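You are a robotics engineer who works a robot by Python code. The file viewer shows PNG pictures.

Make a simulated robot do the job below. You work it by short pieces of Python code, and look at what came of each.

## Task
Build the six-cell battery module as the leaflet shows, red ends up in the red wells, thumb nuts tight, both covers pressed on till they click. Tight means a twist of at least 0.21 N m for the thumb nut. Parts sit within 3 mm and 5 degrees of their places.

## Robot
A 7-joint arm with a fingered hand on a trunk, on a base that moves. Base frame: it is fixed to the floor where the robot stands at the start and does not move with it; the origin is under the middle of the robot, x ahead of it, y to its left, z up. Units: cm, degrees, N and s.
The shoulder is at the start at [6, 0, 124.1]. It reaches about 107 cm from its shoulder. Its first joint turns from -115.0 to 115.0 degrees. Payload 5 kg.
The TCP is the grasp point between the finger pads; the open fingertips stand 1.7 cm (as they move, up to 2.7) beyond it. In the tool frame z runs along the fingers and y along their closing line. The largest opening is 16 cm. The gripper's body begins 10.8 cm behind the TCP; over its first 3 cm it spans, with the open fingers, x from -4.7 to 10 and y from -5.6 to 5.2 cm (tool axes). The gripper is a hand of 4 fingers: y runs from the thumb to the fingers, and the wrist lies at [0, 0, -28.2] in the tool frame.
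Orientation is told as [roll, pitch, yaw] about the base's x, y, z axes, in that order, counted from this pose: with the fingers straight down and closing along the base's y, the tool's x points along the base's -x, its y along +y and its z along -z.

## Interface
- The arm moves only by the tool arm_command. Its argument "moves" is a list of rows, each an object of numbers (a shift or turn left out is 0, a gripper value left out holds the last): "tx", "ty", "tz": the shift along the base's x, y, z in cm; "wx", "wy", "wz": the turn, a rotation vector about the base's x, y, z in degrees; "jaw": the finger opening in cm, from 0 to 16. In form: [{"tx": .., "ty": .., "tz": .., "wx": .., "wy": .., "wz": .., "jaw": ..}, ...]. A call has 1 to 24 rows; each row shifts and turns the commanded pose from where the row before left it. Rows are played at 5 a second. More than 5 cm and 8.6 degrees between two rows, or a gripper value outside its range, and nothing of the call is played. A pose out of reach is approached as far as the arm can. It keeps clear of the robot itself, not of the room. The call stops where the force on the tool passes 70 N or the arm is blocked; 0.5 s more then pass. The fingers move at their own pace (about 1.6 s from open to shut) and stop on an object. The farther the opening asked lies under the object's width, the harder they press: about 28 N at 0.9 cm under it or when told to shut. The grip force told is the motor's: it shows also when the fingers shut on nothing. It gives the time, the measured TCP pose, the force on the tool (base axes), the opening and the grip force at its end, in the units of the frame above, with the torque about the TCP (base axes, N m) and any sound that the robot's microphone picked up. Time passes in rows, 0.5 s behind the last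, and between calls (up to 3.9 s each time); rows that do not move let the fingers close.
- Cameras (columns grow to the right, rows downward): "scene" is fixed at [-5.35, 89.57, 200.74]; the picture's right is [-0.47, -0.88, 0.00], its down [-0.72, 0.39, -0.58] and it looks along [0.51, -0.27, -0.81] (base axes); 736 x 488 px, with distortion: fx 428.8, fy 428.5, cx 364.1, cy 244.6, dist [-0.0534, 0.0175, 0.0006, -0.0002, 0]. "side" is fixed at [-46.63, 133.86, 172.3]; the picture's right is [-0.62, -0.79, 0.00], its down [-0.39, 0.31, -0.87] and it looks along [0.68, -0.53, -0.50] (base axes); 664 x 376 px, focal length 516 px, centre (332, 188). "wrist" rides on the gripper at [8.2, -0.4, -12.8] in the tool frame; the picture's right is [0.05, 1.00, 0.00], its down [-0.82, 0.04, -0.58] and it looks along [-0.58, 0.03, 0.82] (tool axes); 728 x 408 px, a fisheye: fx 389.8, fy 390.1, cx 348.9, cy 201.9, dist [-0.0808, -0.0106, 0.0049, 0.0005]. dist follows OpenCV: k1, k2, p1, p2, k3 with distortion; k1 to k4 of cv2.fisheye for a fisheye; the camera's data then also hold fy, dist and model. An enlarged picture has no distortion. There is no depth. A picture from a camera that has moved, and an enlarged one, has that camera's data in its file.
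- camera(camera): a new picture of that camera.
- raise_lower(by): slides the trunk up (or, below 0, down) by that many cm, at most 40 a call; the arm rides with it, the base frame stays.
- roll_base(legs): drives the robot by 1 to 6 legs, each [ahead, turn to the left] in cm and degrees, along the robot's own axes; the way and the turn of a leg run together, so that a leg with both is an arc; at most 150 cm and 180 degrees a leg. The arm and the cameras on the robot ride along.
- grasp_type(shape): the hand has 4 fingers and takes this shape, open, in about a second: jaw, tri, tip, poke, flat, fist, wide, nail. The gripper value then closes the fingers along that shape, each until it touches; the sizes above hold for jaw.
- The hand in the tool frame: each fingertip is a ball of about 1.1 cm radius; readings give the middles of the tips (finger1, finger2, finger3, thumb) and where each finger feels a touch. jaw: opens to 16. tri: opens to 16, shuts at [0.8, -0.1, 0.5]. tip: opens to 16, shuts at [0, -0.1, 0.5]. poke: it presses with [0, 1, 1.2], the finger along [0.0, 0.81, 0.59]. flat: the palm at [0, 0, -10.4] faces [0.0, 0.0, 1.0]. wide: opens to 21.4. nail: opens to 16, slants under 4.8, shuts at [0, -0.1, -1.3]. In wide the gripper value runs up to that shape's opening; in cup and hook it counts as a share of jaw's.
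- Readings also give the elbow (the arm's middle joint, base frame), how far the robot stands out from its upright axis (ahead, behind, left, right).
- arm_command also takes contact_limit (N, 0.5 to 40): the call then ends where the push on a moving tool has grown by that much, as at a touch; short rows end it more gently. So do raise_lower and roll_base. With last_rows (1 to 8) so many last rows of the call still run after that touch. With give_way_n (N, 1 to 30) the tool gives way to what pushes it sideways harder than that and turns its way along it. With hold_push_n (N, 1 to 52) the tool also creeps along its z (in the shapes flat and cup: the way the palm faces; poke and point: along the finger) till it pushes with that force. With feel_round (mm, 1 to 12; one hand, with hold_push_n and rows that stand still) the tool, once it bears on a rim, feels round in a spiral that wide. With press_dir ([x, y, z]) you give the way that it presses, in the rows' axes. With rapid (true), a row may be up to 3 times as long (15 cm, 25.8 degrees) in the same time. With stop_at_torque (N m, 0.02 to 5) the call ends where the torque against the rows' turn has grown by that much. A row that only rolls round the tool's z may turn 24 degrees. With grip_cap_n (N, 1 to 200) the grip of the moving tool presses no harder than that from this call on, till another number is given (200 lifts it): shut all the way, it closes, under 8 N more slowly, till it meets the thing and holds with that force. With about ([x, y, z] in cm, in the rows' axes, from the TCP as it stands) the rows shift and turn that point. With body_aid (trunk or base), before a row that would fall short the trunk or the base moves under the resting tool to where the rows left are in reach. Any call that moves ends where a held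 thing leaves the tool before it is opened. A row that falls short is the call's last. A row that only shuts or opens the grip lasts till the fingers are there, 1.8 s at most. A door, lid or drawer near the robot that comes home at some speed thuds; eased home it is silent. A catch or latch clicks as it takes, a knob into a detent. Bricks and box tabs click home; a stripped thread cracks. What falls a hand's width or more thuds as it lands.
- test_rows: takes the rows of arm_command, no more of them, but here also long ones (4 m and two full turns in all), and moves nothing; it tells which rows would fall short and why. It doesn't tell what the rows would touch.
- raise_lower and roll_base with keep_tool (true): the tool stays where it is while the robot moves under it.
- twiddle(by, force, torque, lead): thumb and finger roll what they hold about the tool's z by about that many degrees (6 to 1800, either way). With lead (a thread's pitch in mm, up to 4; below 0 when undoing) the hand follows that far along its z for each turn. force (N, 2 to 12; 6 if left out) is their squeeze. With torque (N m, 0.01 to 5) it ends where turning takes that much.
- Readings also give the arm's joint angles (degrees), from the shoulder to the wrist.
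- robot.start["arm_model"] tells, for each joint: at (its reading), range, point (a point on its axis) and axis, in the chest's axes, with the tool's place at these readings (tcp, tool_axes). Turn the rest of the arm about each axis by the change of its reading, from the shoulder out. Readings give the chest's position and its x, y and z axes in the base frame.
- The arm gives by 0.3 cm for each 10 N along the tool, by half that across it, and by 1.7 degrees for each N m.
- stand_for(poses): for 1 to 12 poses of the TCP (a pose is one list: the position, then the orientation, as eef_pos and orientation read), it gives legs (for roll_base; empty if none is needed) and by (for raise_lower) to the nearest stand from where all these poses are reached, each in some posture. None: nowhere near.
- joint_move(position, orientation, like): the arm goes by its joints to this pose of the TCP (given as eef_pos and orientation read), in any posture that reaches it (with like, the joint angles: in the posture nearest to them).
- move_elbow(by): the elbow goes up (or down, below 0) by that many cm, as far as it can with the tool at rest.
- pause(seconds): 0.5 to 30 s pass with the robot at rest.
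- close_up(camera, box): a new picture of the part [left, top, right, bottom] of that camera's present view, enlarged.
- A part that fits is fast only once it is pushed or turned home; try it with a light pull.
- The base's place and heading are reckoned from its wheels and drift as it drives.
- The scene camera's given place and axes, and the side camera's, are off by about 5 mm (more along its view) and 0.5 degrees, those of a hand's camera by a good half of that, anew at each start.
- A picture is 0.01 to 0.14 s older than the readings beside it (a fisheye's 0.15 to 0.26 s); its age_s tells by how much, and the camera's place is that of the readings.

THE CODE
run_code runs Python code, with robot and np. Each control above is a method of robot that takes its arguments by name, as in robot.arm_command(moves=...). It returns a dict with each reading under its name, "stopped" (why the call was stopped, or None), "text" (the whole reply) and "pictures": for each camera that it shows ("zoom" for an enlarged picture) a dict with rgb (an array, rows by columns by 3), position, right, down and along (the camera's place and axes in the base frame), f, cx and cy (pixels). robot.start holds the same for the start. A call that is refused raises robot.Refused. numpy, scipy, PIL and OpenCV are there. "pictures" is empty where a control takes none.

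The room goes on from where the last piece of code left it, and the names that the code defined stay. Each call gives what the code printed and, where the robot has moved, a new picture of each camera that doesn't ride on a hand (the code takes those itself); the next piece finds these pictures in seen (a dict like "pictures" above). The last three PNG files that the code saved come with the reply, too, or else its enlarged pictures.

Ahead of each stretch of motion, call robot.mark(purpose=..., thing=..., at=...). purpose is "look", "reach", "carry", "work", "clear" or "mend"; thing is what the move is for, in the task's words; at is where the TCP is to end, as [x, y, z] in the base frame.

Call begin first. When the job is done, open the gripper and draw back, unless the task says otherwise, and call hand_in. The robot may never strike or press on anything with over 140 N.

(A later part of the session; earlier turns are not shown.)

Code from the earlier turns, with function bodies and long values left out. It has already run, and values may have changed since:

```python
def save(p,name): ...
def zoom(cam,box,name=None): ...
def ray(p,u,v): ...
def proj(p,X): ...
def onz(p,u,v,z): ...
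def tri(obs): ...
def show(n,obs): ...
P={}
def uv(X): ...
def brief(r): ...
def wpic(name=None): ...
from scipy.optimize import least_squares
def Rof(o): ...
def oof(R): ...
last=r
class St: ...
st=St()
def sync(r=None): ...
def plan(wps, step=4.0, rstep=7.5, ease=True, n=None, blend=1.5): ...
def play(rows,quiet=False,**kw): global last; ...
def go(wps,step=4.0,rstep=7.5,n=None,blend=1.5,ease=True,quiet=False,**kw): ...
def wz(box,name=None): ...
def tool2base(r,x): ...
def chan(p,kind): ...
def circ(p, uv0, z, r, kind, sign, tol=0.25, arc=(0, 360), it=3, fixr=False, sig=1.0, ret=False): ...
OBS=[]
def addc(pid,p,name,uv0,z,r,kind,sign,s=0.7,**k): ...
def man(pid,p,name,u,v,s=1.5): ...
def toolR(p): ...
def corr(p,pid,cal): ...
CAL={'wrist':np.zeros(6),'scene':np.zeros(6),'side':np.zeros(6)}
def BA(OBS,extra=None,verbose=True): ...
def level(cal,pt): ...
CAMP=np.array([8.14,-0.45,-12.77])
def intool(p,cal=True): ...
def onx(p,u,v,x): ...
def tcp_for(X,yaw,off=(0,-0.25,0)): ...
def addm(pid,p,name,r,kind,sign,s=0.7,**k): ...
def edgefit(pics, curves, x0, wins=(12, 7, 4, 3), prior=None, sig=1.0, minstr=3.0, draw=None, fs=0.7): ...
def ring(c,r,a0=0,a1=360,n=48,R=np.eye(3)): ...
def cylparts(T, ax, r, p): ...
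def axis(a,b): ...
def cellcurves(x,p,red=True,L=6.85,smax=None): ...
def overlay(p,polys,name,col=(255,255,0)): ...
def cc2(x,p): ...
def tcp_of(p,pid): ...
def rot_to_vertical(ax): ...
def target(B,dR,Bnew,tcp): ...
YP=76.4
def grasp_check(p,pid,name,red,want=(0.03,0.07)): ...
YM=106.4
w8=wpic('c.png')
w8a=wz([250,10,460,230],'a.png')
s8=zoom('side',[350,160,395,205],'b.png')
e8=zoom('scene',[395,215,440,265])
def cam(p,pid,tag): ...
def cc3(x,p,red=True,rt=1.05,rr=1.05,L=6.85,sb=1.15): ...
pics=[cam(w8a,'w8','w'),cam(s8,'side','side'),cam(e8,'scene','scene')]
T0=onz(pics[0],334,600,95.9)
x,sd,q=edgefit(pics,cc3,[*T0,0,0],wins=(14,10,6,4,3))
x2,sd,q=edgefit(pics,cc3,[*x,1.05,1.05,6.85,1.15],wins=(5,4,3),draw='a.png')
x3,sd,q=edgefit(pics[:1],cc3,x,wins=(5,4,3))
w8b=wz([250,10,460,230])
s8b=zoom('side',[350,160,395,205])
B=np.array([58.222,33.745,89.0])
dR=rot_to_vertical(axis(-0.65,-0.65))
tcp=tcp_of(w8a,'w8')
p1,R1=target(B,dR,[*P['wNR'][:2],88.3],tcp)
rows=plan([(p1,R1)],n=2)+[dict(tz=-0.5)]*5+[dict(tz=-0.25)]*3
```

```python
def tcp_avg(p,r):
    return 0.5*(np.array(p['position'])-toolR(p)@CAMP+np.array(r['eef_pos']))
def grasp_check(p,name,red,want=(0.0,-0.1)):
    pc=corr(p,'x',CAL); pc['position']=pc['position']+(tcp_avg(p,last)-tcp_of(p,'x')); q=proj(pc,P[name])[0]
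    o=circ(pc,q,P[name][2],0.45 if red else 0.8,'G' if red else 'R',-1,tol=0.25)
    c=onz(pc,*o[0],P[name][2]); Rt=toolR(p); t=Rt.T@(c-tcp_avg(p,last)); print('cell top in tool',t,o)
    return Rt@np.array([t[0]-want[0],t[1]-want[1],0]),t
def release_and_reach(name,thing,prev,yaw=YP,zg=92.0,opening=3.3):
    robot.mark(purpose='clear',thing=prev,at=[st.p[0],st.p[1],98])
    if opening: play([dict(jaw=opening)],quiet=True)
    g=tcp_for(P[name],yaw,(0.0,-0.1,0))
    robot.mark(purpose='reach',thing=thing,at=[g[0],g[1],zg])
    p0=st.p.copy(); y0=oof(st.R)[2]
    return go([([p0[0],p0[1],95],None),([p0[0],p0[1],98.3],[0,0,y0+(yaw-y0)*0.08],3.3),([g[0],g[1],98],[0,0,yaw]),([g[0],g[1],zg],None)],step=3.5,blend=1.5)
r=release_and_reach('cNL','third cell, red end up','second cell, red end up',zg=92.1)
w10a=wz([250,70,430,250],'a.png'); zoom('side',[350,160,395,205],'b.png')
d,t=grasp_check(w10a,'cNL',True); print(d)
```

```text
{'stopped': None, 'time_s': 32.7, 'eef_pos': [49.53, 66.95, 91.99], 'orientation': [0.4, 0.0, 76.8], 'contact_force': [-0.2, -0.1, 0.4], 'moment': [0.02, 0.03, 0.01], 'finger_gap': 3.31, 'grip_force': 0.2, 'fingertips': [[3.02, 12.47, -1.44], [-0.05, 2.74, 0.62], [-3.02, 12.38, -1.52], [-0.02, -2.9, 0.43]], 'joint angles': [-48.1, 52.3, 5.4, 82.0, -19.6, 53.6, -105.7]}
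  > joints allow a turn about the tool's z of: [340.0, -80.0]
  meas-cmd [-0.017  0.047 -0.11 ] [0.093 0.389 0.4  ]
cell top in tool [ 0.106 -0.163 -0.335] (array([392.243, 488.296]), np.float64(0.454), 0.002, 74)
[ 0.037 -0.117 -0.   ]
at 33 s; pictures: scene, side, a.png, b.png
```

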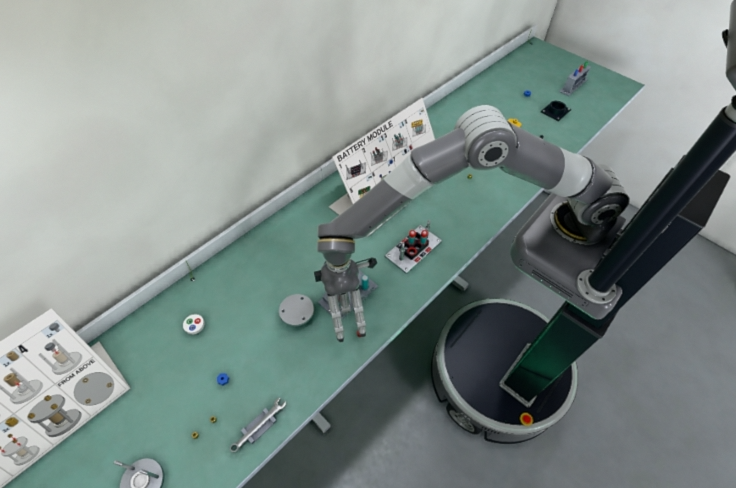

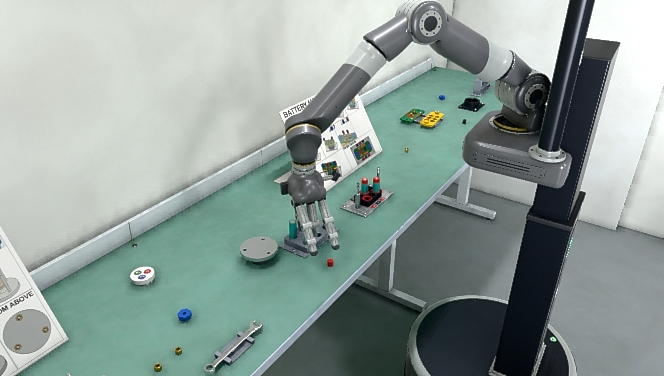

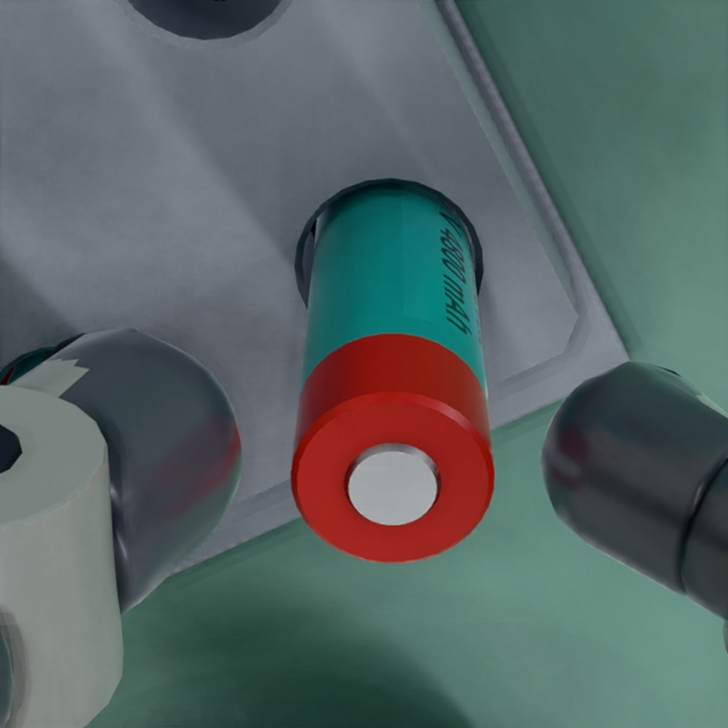

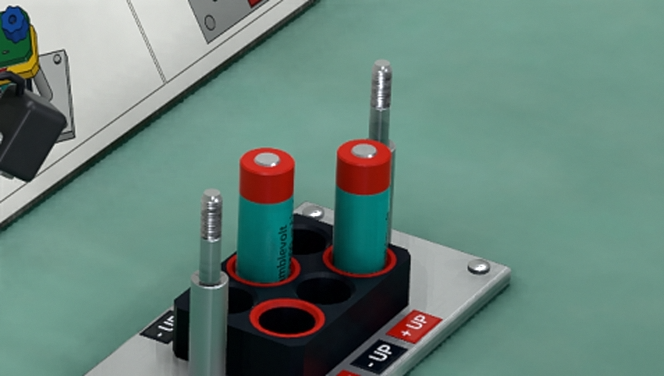

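```python
def pinch_carry(d,dz,well,thing,yaw=YM,zh=95.5,zend=92.3):
    rows=[]
    if np.linalg.norm(d)>0.13 or abs(dz)>0.1: rows.append(dict(tx=float(d[0]),ty=float(d[1]),tz=float(dz)))
    r=play(rows+[dict(jaw=0.0)],grip_cap_n=12)
    assert r['finger_gap']>1.0 and r['grip_force']>8
    g2=tcp_for(P[well],yaw,(0.0,-0.1,0))
    robot.mark(purpose='carry',thing=thing,at=[g2[0],g2[1],zend])
    p0=st.p.copy(); y0=oof(st.R)[2]
    return go([([p0[0],p0[1],96],None),([p0[0],p0[1],103.3],[0,0,y0+(yaw-y0)*0.13]),([g2[0],g2[1],103.3],[0,0,yaw]),([g2[0],g2[1],zh],None)],step=3.5,blend=2.0)
r=pinch_carry(np.zeros(3),0,'wNL','third cell, red end up',zh=95.4)
w11a=wz([250,10,460,230],'a.png')
s11=zoom('side',[345,160,390,205],'b.png'); e11=zoom('scene',[390,220,435,270],'c.png')
```

```text
{'stopped': None, 'time_s': 34.2, 'eef_pos': [49.53, 66.95, 91.99], 'orientation': [0.4, -0.1, 76.8], 'contact_force': [-0.7, 0.4, -0.6], 'moment': [-0.04, 0.01, -0.03], 'finger_gap': 1.71, 'grip_force': 11.5, 'fingertips': [[2.99, 11.24, -0.52], [0.03, 1.62, 0.59], [-3.0, 11.33, -0.56], [0.04, -2.15, 0.38]], 'joint angles': [-48.1, 52.2, 5.4, 82.1, -19.5, 53.5, -105.7]}
  > mean force: [-0.1, 0.09, 0.04]
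  > touch: [-, [-0.04, 0.96, 0.52], -, [-0.03, -1.17, 0.45]]
  > joints allow a turn about the tool's z of: [340.0, -80.0]
  meas-cmd [-0.017  0.047 -0.11 ] [0.19  0.366 0.4  ]
{'stopped': None, 'time_s': 37.9, 'eef_pos': [56.61, 38.62, 95.35], 'orientation': [0.5, 0.2, 106.7], 'contact_force': [0.4, -0.7, 0.4], 'moment': [0.03, 0.05, 0.01], 'finger_gap': 1.71, 'grip_force': 12.3, 'fingertips': [[3.02, 9.46, 0.41], [0.03, 1.62, 0.59], [-3.05, 9.38, 0.39], [0.04, -2.15, 0.38]], 'joint angles': [-22.8, 27.2, 8.3, 126.1, -16.0, 31.9, -147.6]}
  > touch: [-, [0.02, 0.84, 0.58], -, [0.02, -1.08, 0.43]]
  > joints allow a turn about the tool's z of: [360.0, -60.0]
  meas-cmd [ 0.108 -0.077 -0.05 ] [-0.334  0.422  0.299]
at 38 s; pictures: scene, side, a.png, b.png, c.png
```

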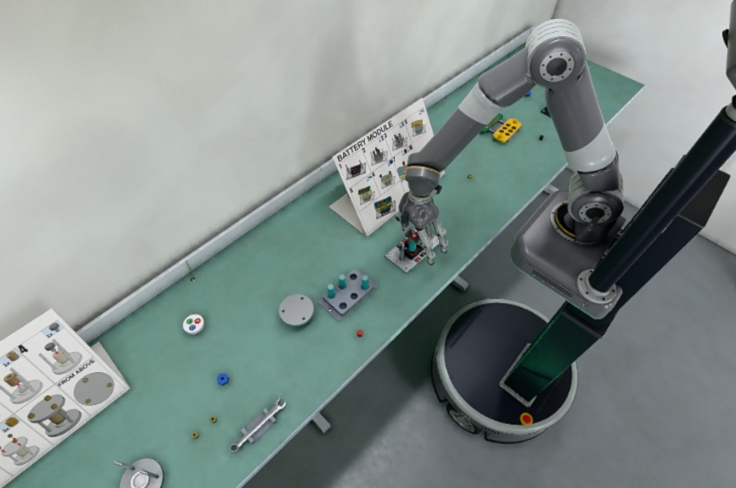

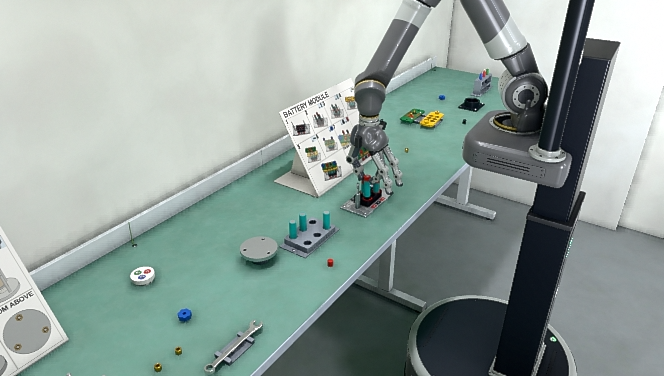

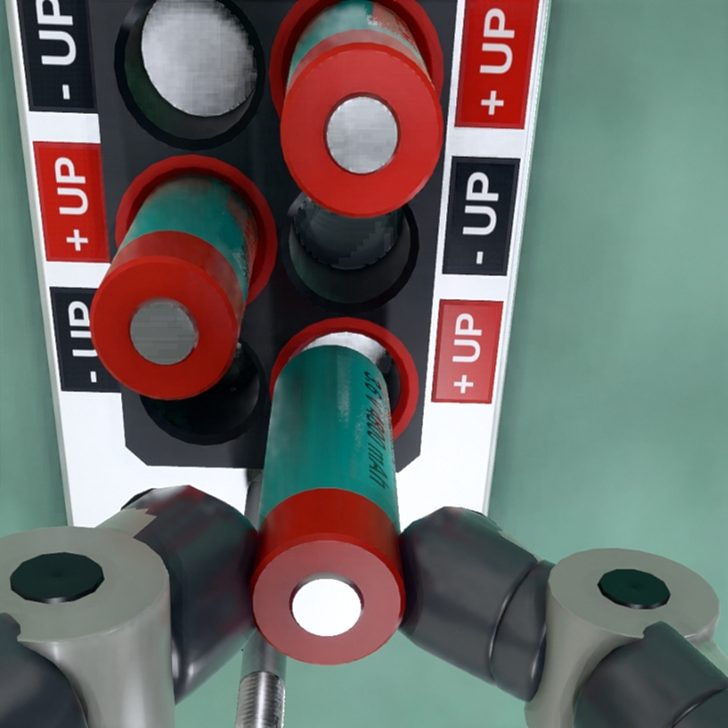

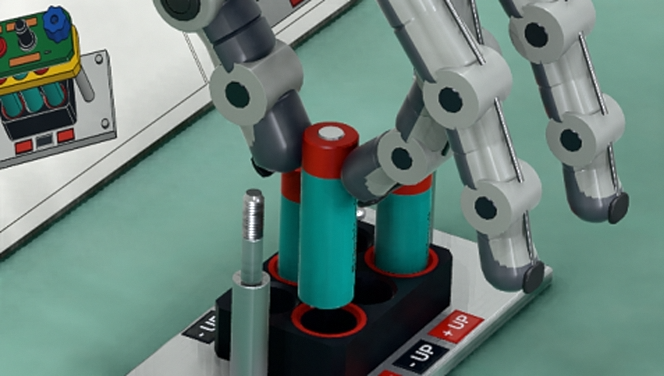

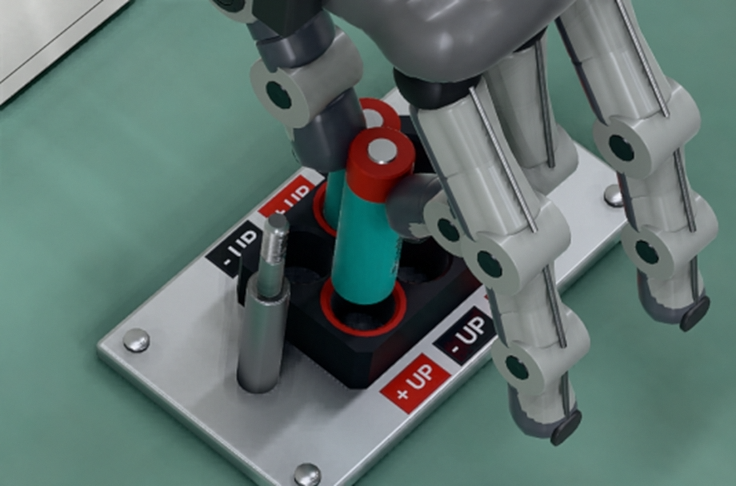

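```python
def localize(p,pid,items,sp=0.08,sr=0.12):
    # pose correction of one wrist picture from known points: items=(name or xyz,u,v,sigma)
    def f(e):
        cal=dict(CAL); cal[pid]=e; q=corr(p,pid,cal)
        r_=[(proj(q,P[n] if isinstance(n,str) else n)[0]-np.array([u,v]))/s for n,u,v,s in items]
        return np.concatenate(r_+[e[:3]/sp,e[3:]/sr])
    o=least_squares(f,np.zeros(6),loss='soft_l1',f_scale=2); CAL[pid]=o.x; print(pid,o.x,o.fun[:-6].round(1))
def rings(p,pid,names):
    out=[]
    for n in names:
        pc=corr(p,pid,CAL); q=proj(pc,P[n])[0]; o=circ(pc,q,P[n][2],1.42,'red',-1,tol=0.2,fixr=True); print(n,q,o); out.append((n,*o[0],0.7))
    return out
def fitcell(wp,pid,sp_,ep_,red,uv0,z0,draw='a.png',use=('w','side','scene'),curves=None):
    pics=[c for c in [cam(wp,pid,'w'),cam(sp_,'side','side'),cam(ep_,'scene','scene')] if c['id'] in use]
    T0=onz(pics[0],*uv0,z0); cf=curves or (lambda x,p:cc3(x,p,red=red,rt=1.055,rr=1.048,L=6.83,sb=1.24))
    x,sd,q=edgefit(pics,cf,[*T0,0,0],wins=(14,10,6,4,3),draw=draw); B=x[:3]-axis(*x[3:5])*6.83; print('all',x,sd,q,B)
    x3,sd,q=edgefit(pics[:1],cf,x,wins=(5,4,3)); print('wrist only',x3,sd,q,x3[:3]-axis(*x3[3:5])*6.83)
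    return x,B
localize(w11a,'w11',rings(w11a,'w11',['wNL','wFM']))
x,B=fitcell(w11a,'w11',s11,e11,True,(328,590),95.7); print(P['wNL'])
for q in [(163,332),(363,135)]:
    o=circ(corr(w11a,'w11',CAL),q,92.6,0.455,'G',-1,tol=0.15); print(o,onz(corr(w11a,'w11',CAL),*o[0],92.6))
```

```text
wNL [350.066 388.471] (array([343.718, 390.426]), 1.42, 0.003, 58)
wFM [202.234 238.474] (array([196.007, 240.382]), 1.42, 0.003, 62)
w11 [-0.095 -0.067 -0.006 -0.02   0.02   0.02 ] [ 0.5 -0.2 -0.2  0.1]
all [56.967 38.648 95.574  0.594 -0.119] [0.005 0.005 0.006 0.077 0.073] (0.46, 269, 315) [56.896 38.663 88.744]
wrist only [56.983 38.606 95.643  0.677 -0.326] [0.006 0.013 0.022 0.072 0.081] (0.23, 115, 120) [56.903 38.644 88.813]
[56.598 38.725 87.907]
(array([162.207, 333.26 ]), np.float64(0.458), 0.005, 64) [60.018 36.963 92.6  ]
(array([361.65 , 135.396]), np.float64(0.455), 0.003, 89) [58.244 33.578 92.6  ]
at 38 s; pictures: none, as the robot has not moved
```

```python
dR=rot_to_vertical(axis(0.6,-0.2)); tcp=tcp_of(w11a,'w11'); print(tcp)
p1,R1=target(B,dR,[*P['wNL'][:2],88.25],tcp)
rows=plan([(p1,R1)],n=2)+[dict(tz=-0.5)]*5+[dict(tz=-0.25)]*3
r=play(rows,contact_limit=4)
w12a=wz([250,10,460,230],'a.png'); zoom('side',[345,160,390,205],'b.png')
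```

```text
[56.672 38.682 95.328]
{'stopped': "stopped in row 10: the force on the tool changed by as much as was asked; the commanded pose now lies on the row's line, as far along as the tool got", 'time_s': 40.3, 'eef_pos': [56.27, 38.81, 92.17], 'orientation': [0.1, 0.4, 106.7], 'contact_force': [0.3, -0.3, -0.5], 'moment': [0.03, -0.03, 0.01], 'finger_gap': 1.78, 'grip_force': 12.3, 'fingertips': [[3.02, 9.46, 0.41], [0.03, 1.62, 0.59], [-3.05, 9.38, 0.39], [-0.02, -2.08, 0.28]], 'joint angles': [-24.6, 31.3, 7.0, 126.2, -16.8, 27.1, -143.6]}
  > touch: [-, [0.01, 0.94, 0.6], -, [0.13, -1.18, 0.41]]
  > joints allow a turn about the tool's z of: [360.0, -60.0]
  > stopped in row 10: the force on the tool changed by as much as was asked; the commanded pose now lies on the row's line, as far along as the tool got
  meas-cmd [0.134 0.028 0.517] [-0.213  0.582  0.298]
at 40 s; pictures: scene, side, a.png, b.png
```

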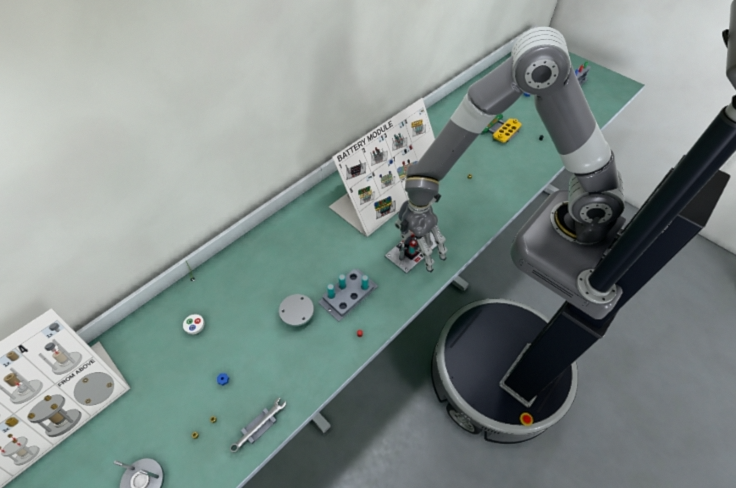

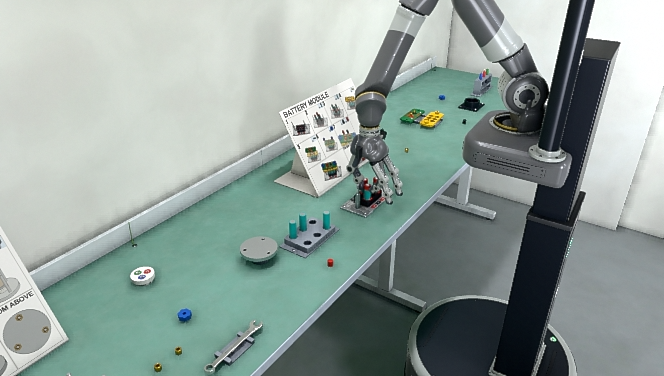

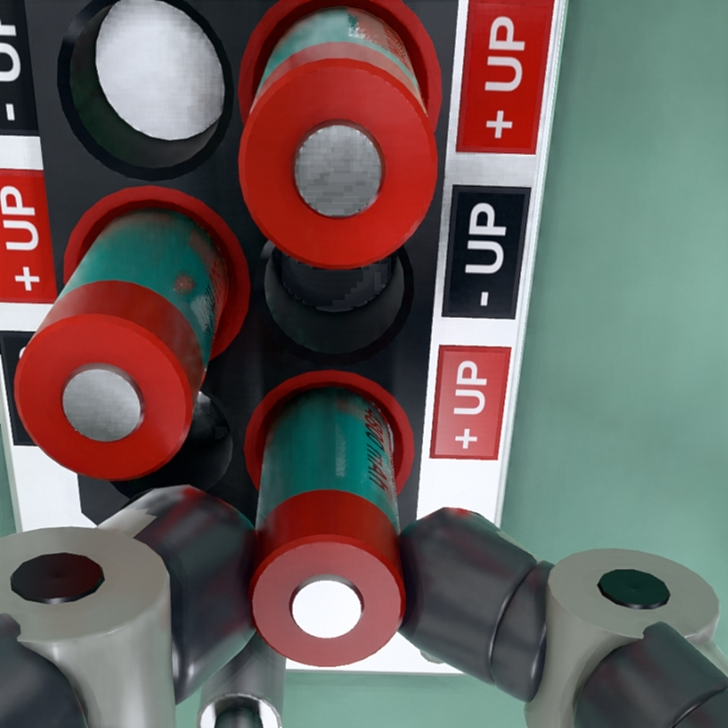

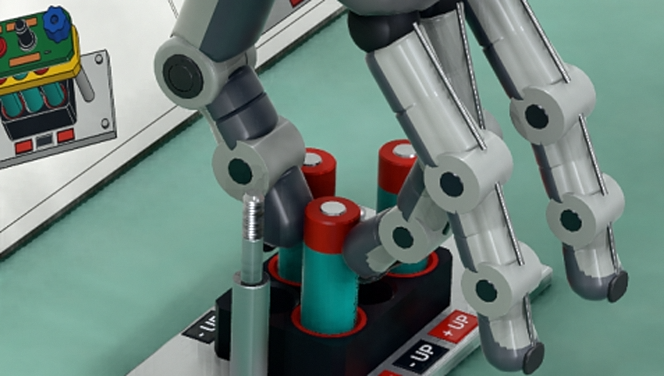

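```python
ev=(P['wNL']-P['wNR'])/2; P['wNM']=(P['wNL']+P['wNR'])/2; P['wFL']=P['wFM']+ev; P['wFR']=P['wFM']-ev
r=release_and_reach('cFL','first cell, red end down','third cell, red end up',yaw=124,zg=92.3,opening=3.0)
w13a=wz([250,70,430,250],'a.png'); zoom('side',[345,160,390,205],'b.png')
d,t=grasp_check(w13a,'cFL',False,want=(0,-0.15)); print(d)
```

```text
{'stopped': None, 'time_s': 45.0, 'eef_pos': [54.49, 68.26, 92.56], 'orientation': [-0.3, 0.0, 123.8], 'contact_force': [-0.3, -0.1, -0.2], 'moment': [0.0, 0.03, -0.02], 'finger_gap': 3.21, 'grip_force': 0.0, 'fingertips': [[3.0, 12.2, -1.29], [0.01, 2.56, 0.49], [-3.08, 12.44, -1.39], [-0.01, -2.88, 0.38]], 'joint angles': [-41.0, 55.9, 11.9, 74.5, -28.9, 59.2, -153.5]}
  > joints allow a turn about the tool's z of: [360.0, -30.0]
  meas-cmd [ 0.159 -0.057  0.26 ] [ 0.167 -0.249 -0.2  ]
cell top in tool [-0.033  0.1    0.193] (array([416.72, 472.7 ]), np.float64(0.803), 0.001, 90)
[-0.226 -0.112 -0.001]
at 45 s; pictures: scene, side, a.png, b.png
```

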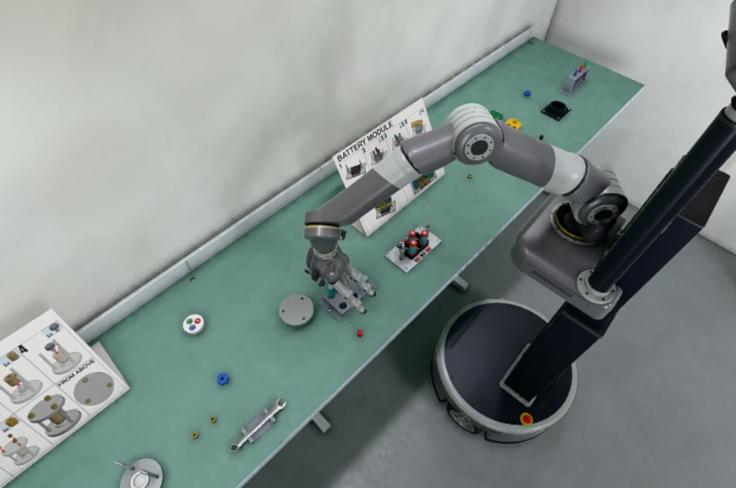

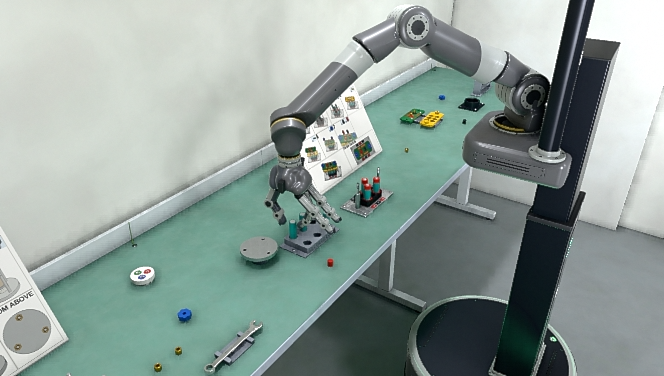

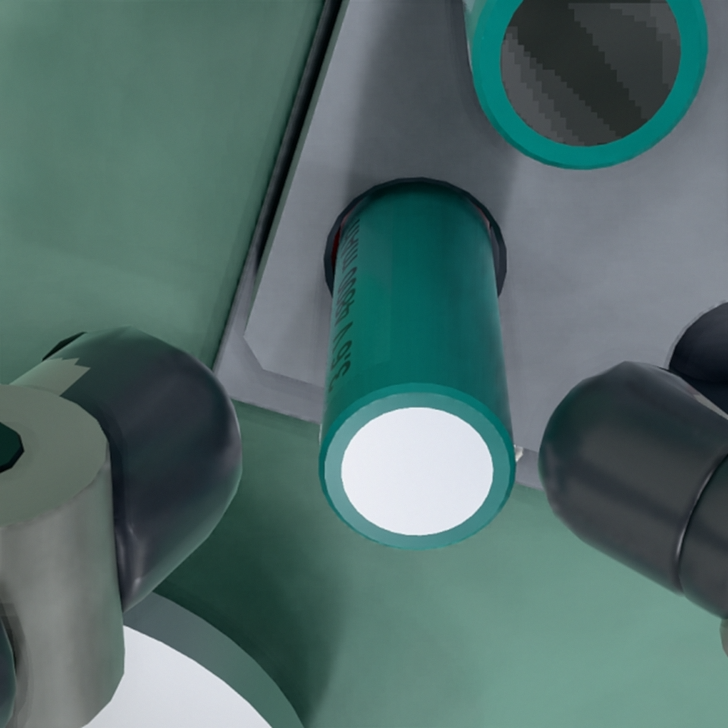

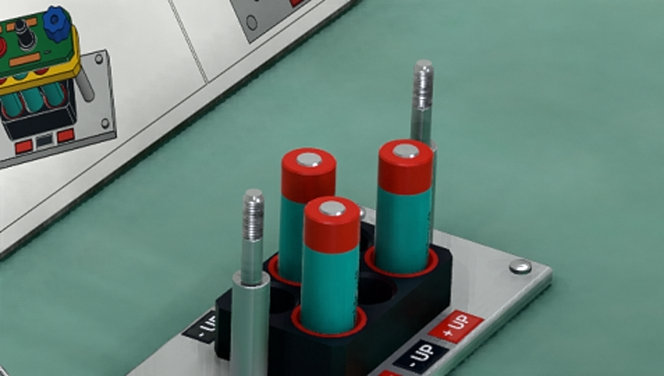

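```python
g2=tcp_for(P['wFL'],151.4,(0.0,-0.1,0)); p0=st.p.copy()
rows=plan([([p0[0],p0[1],96],None),([p0[0],p0[1],103.3],[0,0,127]),([g2[0],g2[1],103.3],[0,0,151.4]),([g2[0],g2[1],93.9],None)],step=3.5,blend=2.0)
tr=robot.test_rows(moves=rows); print(tr['text'])
if 'every row is in reach' in tr['text']:
    r=pinch_carry(d,-0.27,'wFL','first cell, red end down',yaw=151.4,zh=95.7,zend=94)
    w14a=wz([250,10,460,230],'a.png')
    s14=zoom('side',[340,158,385,203],'b.png'); e14=zoom('scene',[385,215,430,265],'c.png')
```

```text
every row is in reach
fingertips at the last pose, as now bent (base frame): [[55.9, 27.3, 95.2], [57.9, 37.2, 93.4], [50.5, 30.0, 95.3], [60.5, 42.0, 93.6]]
{'stopped': None, 'time_s': 46.7, 'eef_pos': [54.24, 68.24, 92.09], 'orientation': [-0.3, 0.0, 123.8], 'contact_force': [0.7, -0.4, -0.7], 'moment': [0.01, 0.02, 0.0], 'finger_gap': 1.78, 'grip_force': 11.6, 'fingertips': [[2.98, 10.79, -0.07], [0.03, 1.62, 0.58], [-3.0, 10.67, -0.03], [-0.01, -2.14, 0.43]], 'joint angles': [-41.1, 55.9, 12.0, 75.0, -28.8, 58.5, -153.0]}
  > touch: [-, [0.09, 0.92, 0.57], -, [-0.12, -1.12, 0.36]]
  > joints allow a turn about the tool's z of: [360.0, -30.0]
  meas-cmd [0.135 0.035 0.06 ] [ 0.167 -0.249 -0.2  ]
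{'stopped': None, 'time_s': 50.4, 'eef_pos': [59.16, 39.63, 95.81], 'orientation': [-0.2, -0.2, 151.3], 'contact_force': [-0.3, -0.2, 0.0], 'moment': [-0.01, -0.01, -0.01], 'finger_gap': 1.78, 'grip_force': 12.1, 'fingertips': [[2.98, 10.15, 0.18], [0.03, 1.62, 0.58], [-3.02, 10.18, 0.28], [-0.01, -2.14, 0.43]], 'joint angles': [15.6, 40.9, 51.9, 122.5, -63.4, 48.0, -162.9]}
  > touch: [-, [0.0, 0.93, 0.56], -, [-0.11, -1.08, 0.38]]
  > joints allow a turn about the tool's z of: [360.0, -10.0]
  meas-cmd [0.032 0.175 0.11 ] [ 0.271  0.08  -0.1  ]
at 50 s; pictures: scene, side, a.png, b.png, c.png
```

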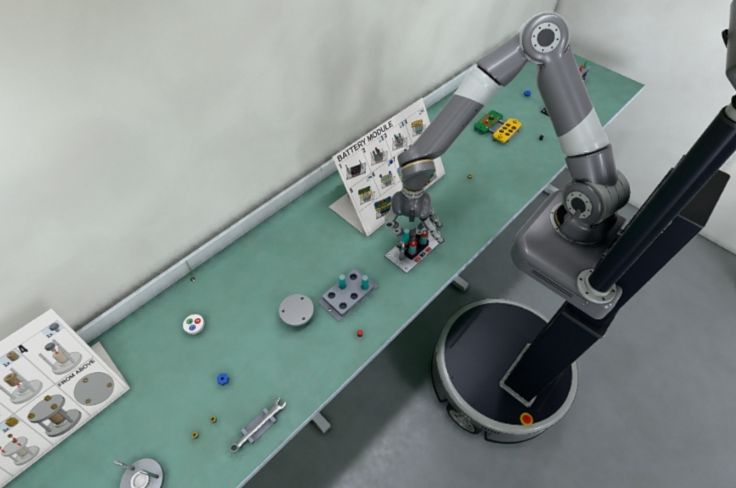

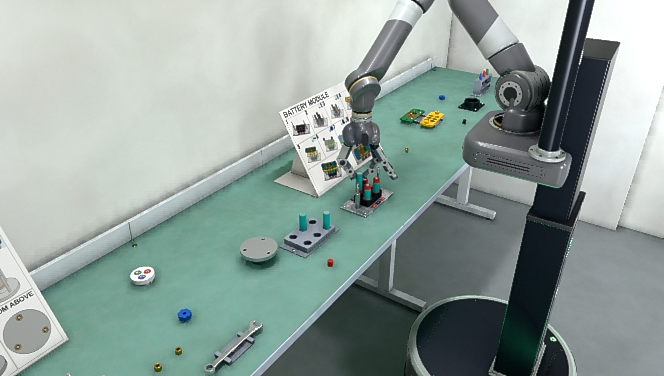

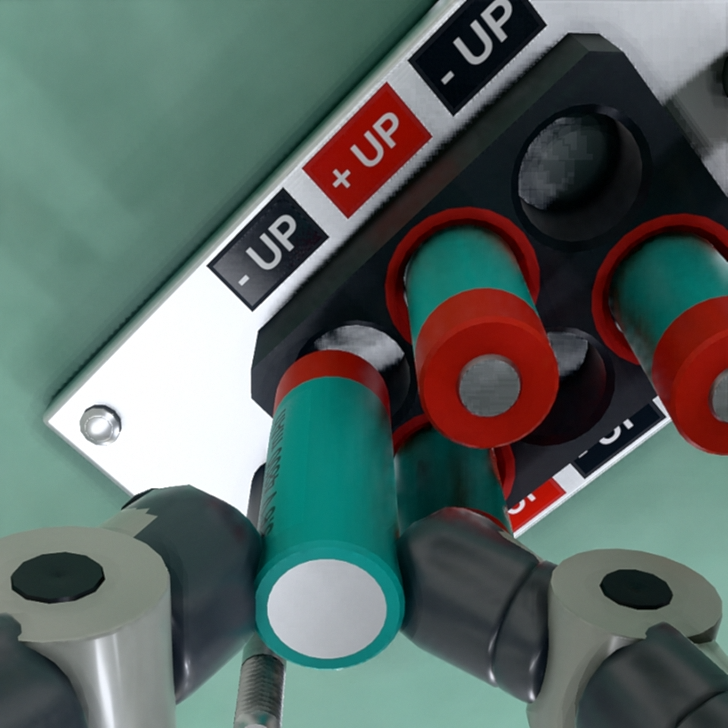

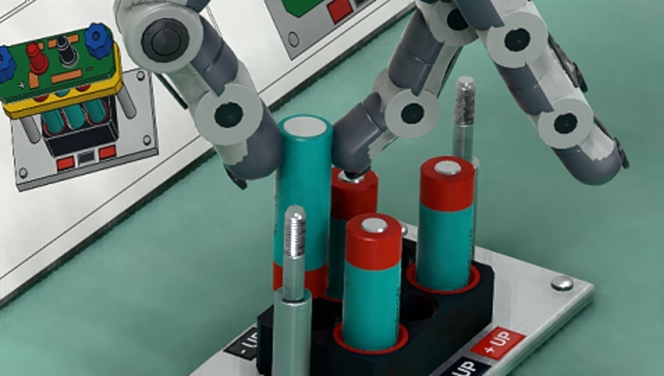

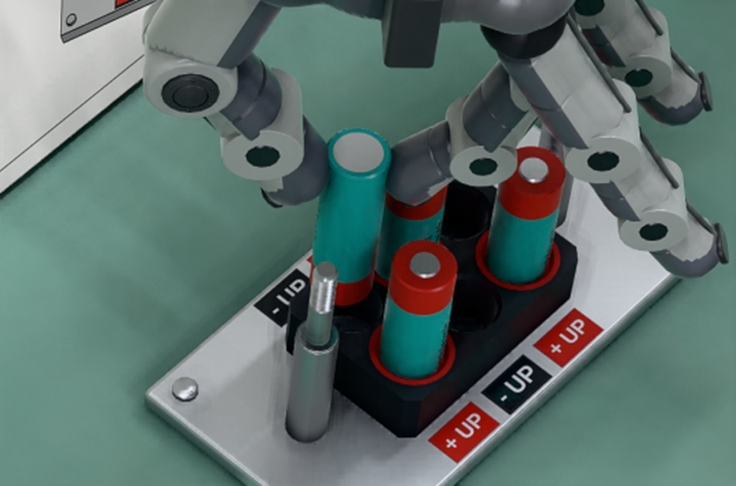

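```python
localize(w14a,'w14',rings(w14a,'w14',['wNR','wFM'])+[('rivFL',100,425,2)])
def cc4(x,p,L=6.8):
    T=x[:3]; ax=axis(x[3],x[4]); rt=1.052; R,h=cylparts(T,ax,rt,p)
    sil=lambda sg,a,b: T-ax*np.linspace(a,b,24)[:,None]+rt*(R[:,0]*np.cos(np.radians(h))+sg*R[:,1]*np.sin(np.radians(h)))
    cs=[sil(1,1.8,5.4),sil(-1,1.8,5.4),ring(T+ax*0.1,0.803,0,350,36,R)]
    if p['id']=='w': cs+=[ring(T-ax*L,rt,-65,65,24,R),ring(T-ax*(L-1.22),rt,-60,60,24,R)]
    else: cs+=[ring(T-ax*L,rt,20,70,10,R),ring(T-ax*(L-1.22),rt,20,70,10,R)]
    return cs
x,B=fitcell(w14a,'w14',s14,e14,False,(327,605),95.75,curves=cc4); print(P['wFL'],tcp_of(w14a,'w14'))
```

```text
wNR [665.991 286.561] (array([668.679, 292.889]), 1.42, 0.003, 52)
wFM [458.377 280.829] (array([461.728, 286.694]), 1.42, 0.003, 66)
w14 [ 0.109  0.01  -0.035  0.006 -0.025  0.05 ] [ 0.1 -0.3 -0.4  0.1  0.4  0.1]
all [59.436 39.852 95.88   0.25  -0.365] [0.005 0.004 0.006 0.058 0.055] (0.49, 256, 340) [59.406 39.896 89.051]
wrist only [59.46  39.842 95.917  0.328 -0.464] [0.021 0.011 0.036 0.099 0.068] (0.45, 122, 132) [59.42  39.897 89.087]
[59.176 39.543 87.907] [59.345 39.602 95.745]
at 50 s; pictures: none, as the robot has not moved
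```

```python
dR=rot_to_vertical(axis(0.28,-0.4)); tcp=tcp_of(w14a,'w14')
p1,R1=target(B,dR,[*P['wFL'][:2],88.35],tcp)
rows=plan([(p1,R1)],n=2)+[dict(tz=-0.5),dict(tz=-0.45),dict(tz=-0.25)]
r=play(rows,contact_limit=3)
w15a=wz([250,10,460,230],'a.png'); s15=zoom('side',[340,158,385,203],'b.png'); e15=zoom('scene',[385,215,430,265],'c.png')
```

```text
{'stopped': None, 'time_s': 52.0, 'eef_pos': [58.8, 39.26, 93.87], 'orientation': [-0.1, 0.3, 151.3], 'contact_force': [-0.1, 1.1, -0.4], 'moment': [0.03, 0.0, -0.01], 'finger_gap': 1.78, 'grip_force': 12.4, 'fingertips': [[2.98, 10.15, 0.18], [0.03, 1.62, 0.58], [-3.02, 10.18, 0.28], [0.03, -2.14, 0.28]], 'joint angles': [13.4, 42.4, 49.1, 123.1, -65.8, 46.0, -159.6]}
  > touch: [-, [-0.04, 1.04, 0.62], -, [-0.1, -1.11, 0.39]]
  > joints allow a turn about the tool's z of: [360.0, -10.0]
  meas-cmd [-0.066  0.11   0.069] [ 0.344 -0.032 -0.099]
at 52 s; pictures: scene, side, a.png, b.png, c.png
```

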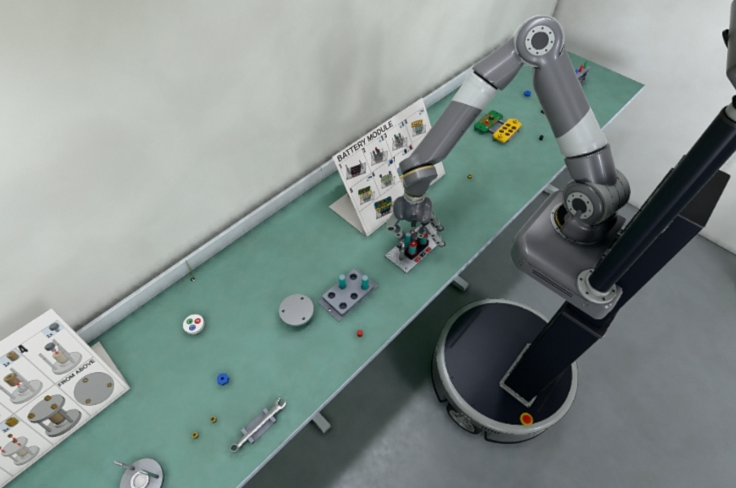

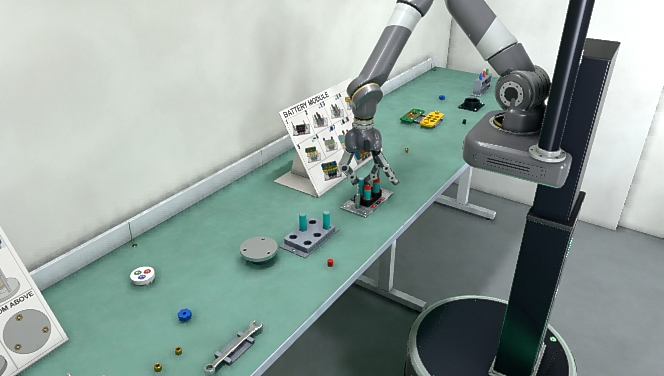

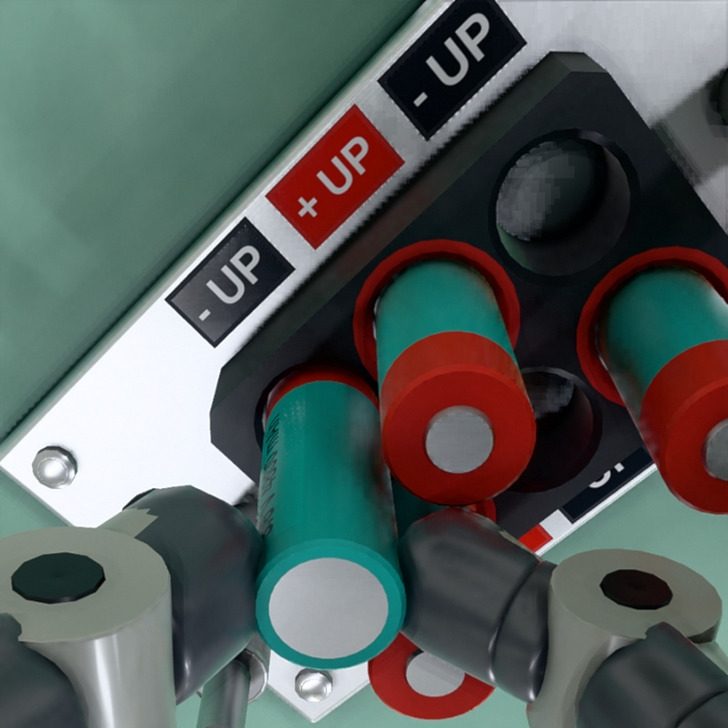

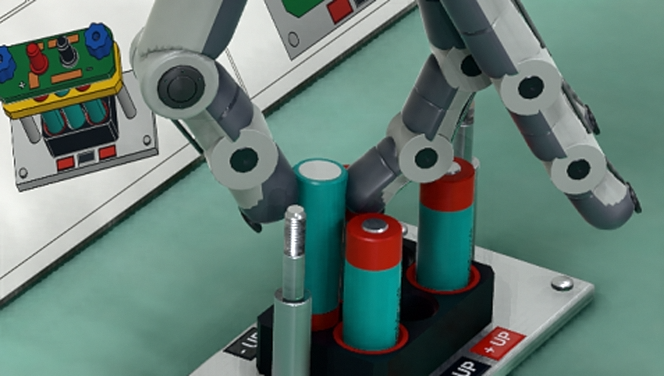

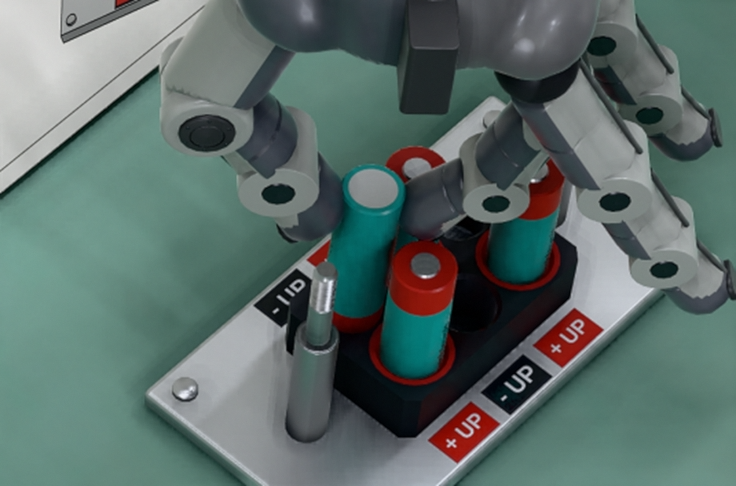

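```python
robot.mark(purpose='clear',thing='first cell, red end down',at=[st.p[0],st.p[1],98])
r=play([dict(jaw=3.0)])
w16a=wz([250,10,460,230],'a.png'); s16=zoom('side',[340,158,385,203],'b.png')
def topz(wp,pid,sp_,uvw,uvs,red):
    o=circ(corr(wp,pid,CAL),uvw,92.6,0.455 if red else 0.803,'G' if red else 'R',-1,tol=0.2); print(o)
```

```text
{'stopped': None, 'time_s': 53.5, 'eef_pos': [58.78, 39.23, 93.87], 'orientation': [0.0, 0.3, 151.3], 'contact_force': [1.2, -0.6, -0.3], 'moment': [0.04, 0.02, 0.03], 'finger_gap': 3.11, 'grip_force': 0.1, 'fingertips': [[3.04, 12.29, -1.4], [0.07, 2.51, 0.58], [-2.99, 11.94, -0.97], [0.03, -2.63, 0.41]], 'joint angles': [13.4, 42.4, 49.1, 123.1, -65.8, 46.1, -159.7]}
  > mean force: [0.05, 0.07, -0.15]
  > joints allow a turn about the tool's z of: [360.0, -10.0]
  meas-cmd [-0.086  0.08   0.069] [ 0.256  0.016 -0.099]
at 53 s; pictures: scene, side, a.png, b.png
```

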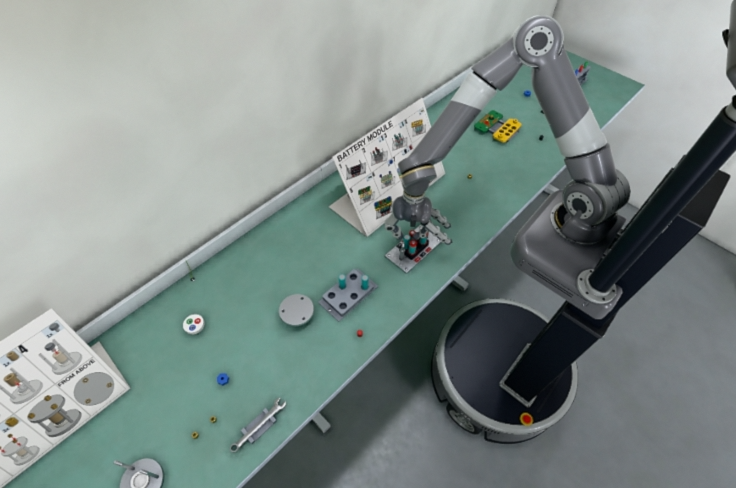

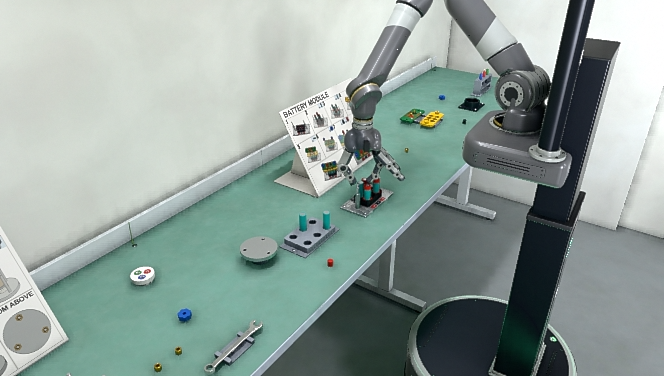

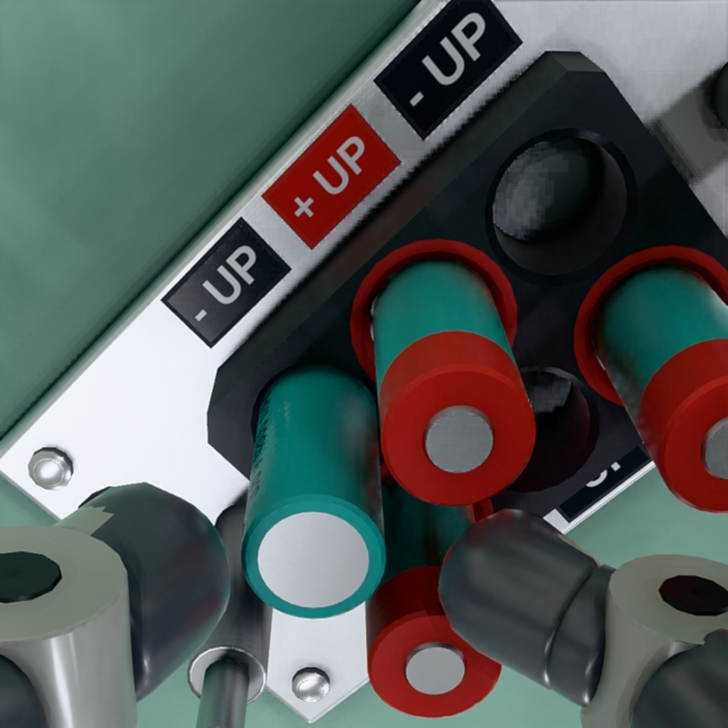

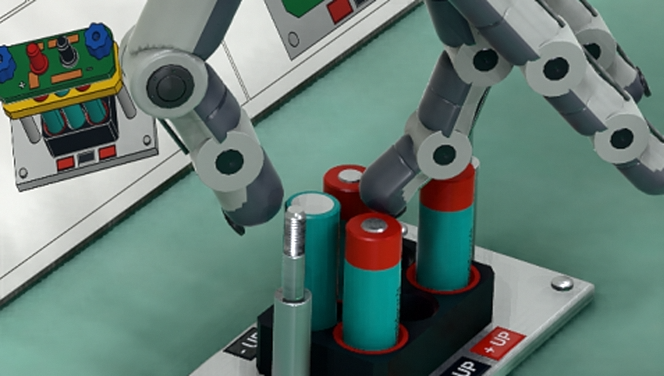

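```python
r=release_and_reach('cFM','second cell, red end down','first cell, red end down',yaw=100,zg=92.2,opening=None)
w17a=wz([250,70,430,250],'a.png'); zoom('side',[345,160,390,205],'b.png')
d,t=grasp_check(w17a,'cFM',False,want=(0,-0.15)); print(d)
```

```text
{'stopped': None, 'time_s': 56.4, 'eef_pos': [55.89, 64.05, 92.52], 'orientation': [-0.2, -0.1, 100.1], 'contact_force': [0.4, -0.4, 0.6], 'moment': [0.03, -0.01, 0.02], 'finger_gap': 3.47, 'grip_force': 0.1, 'fingertips': [[3.03, 12.47, -1.51], [0.01, 2.73, 0.59], [-3.11, 12.46, -1.43], [0.01, -2.91, 0.41]], 'joint angles': [-20.5, 58.6, 39.3, 83.3, -59.2, 62.4, -114.7]}
  > joints allow a turn about the tool's z of: [360.0, -60.0]
  meas-cmd [0.181 0.085 0.32 ] [ 0.133 -0.179  0.1  ]
cell top in tool [ 0.198 -0.019  0.182] (array([406.529, 454.324]), np.float64(0.803), 0.001, 90)
[-0.094 -0.218 -0.001]
at 56 s; pictures: scene, side, a.png, b.png
```

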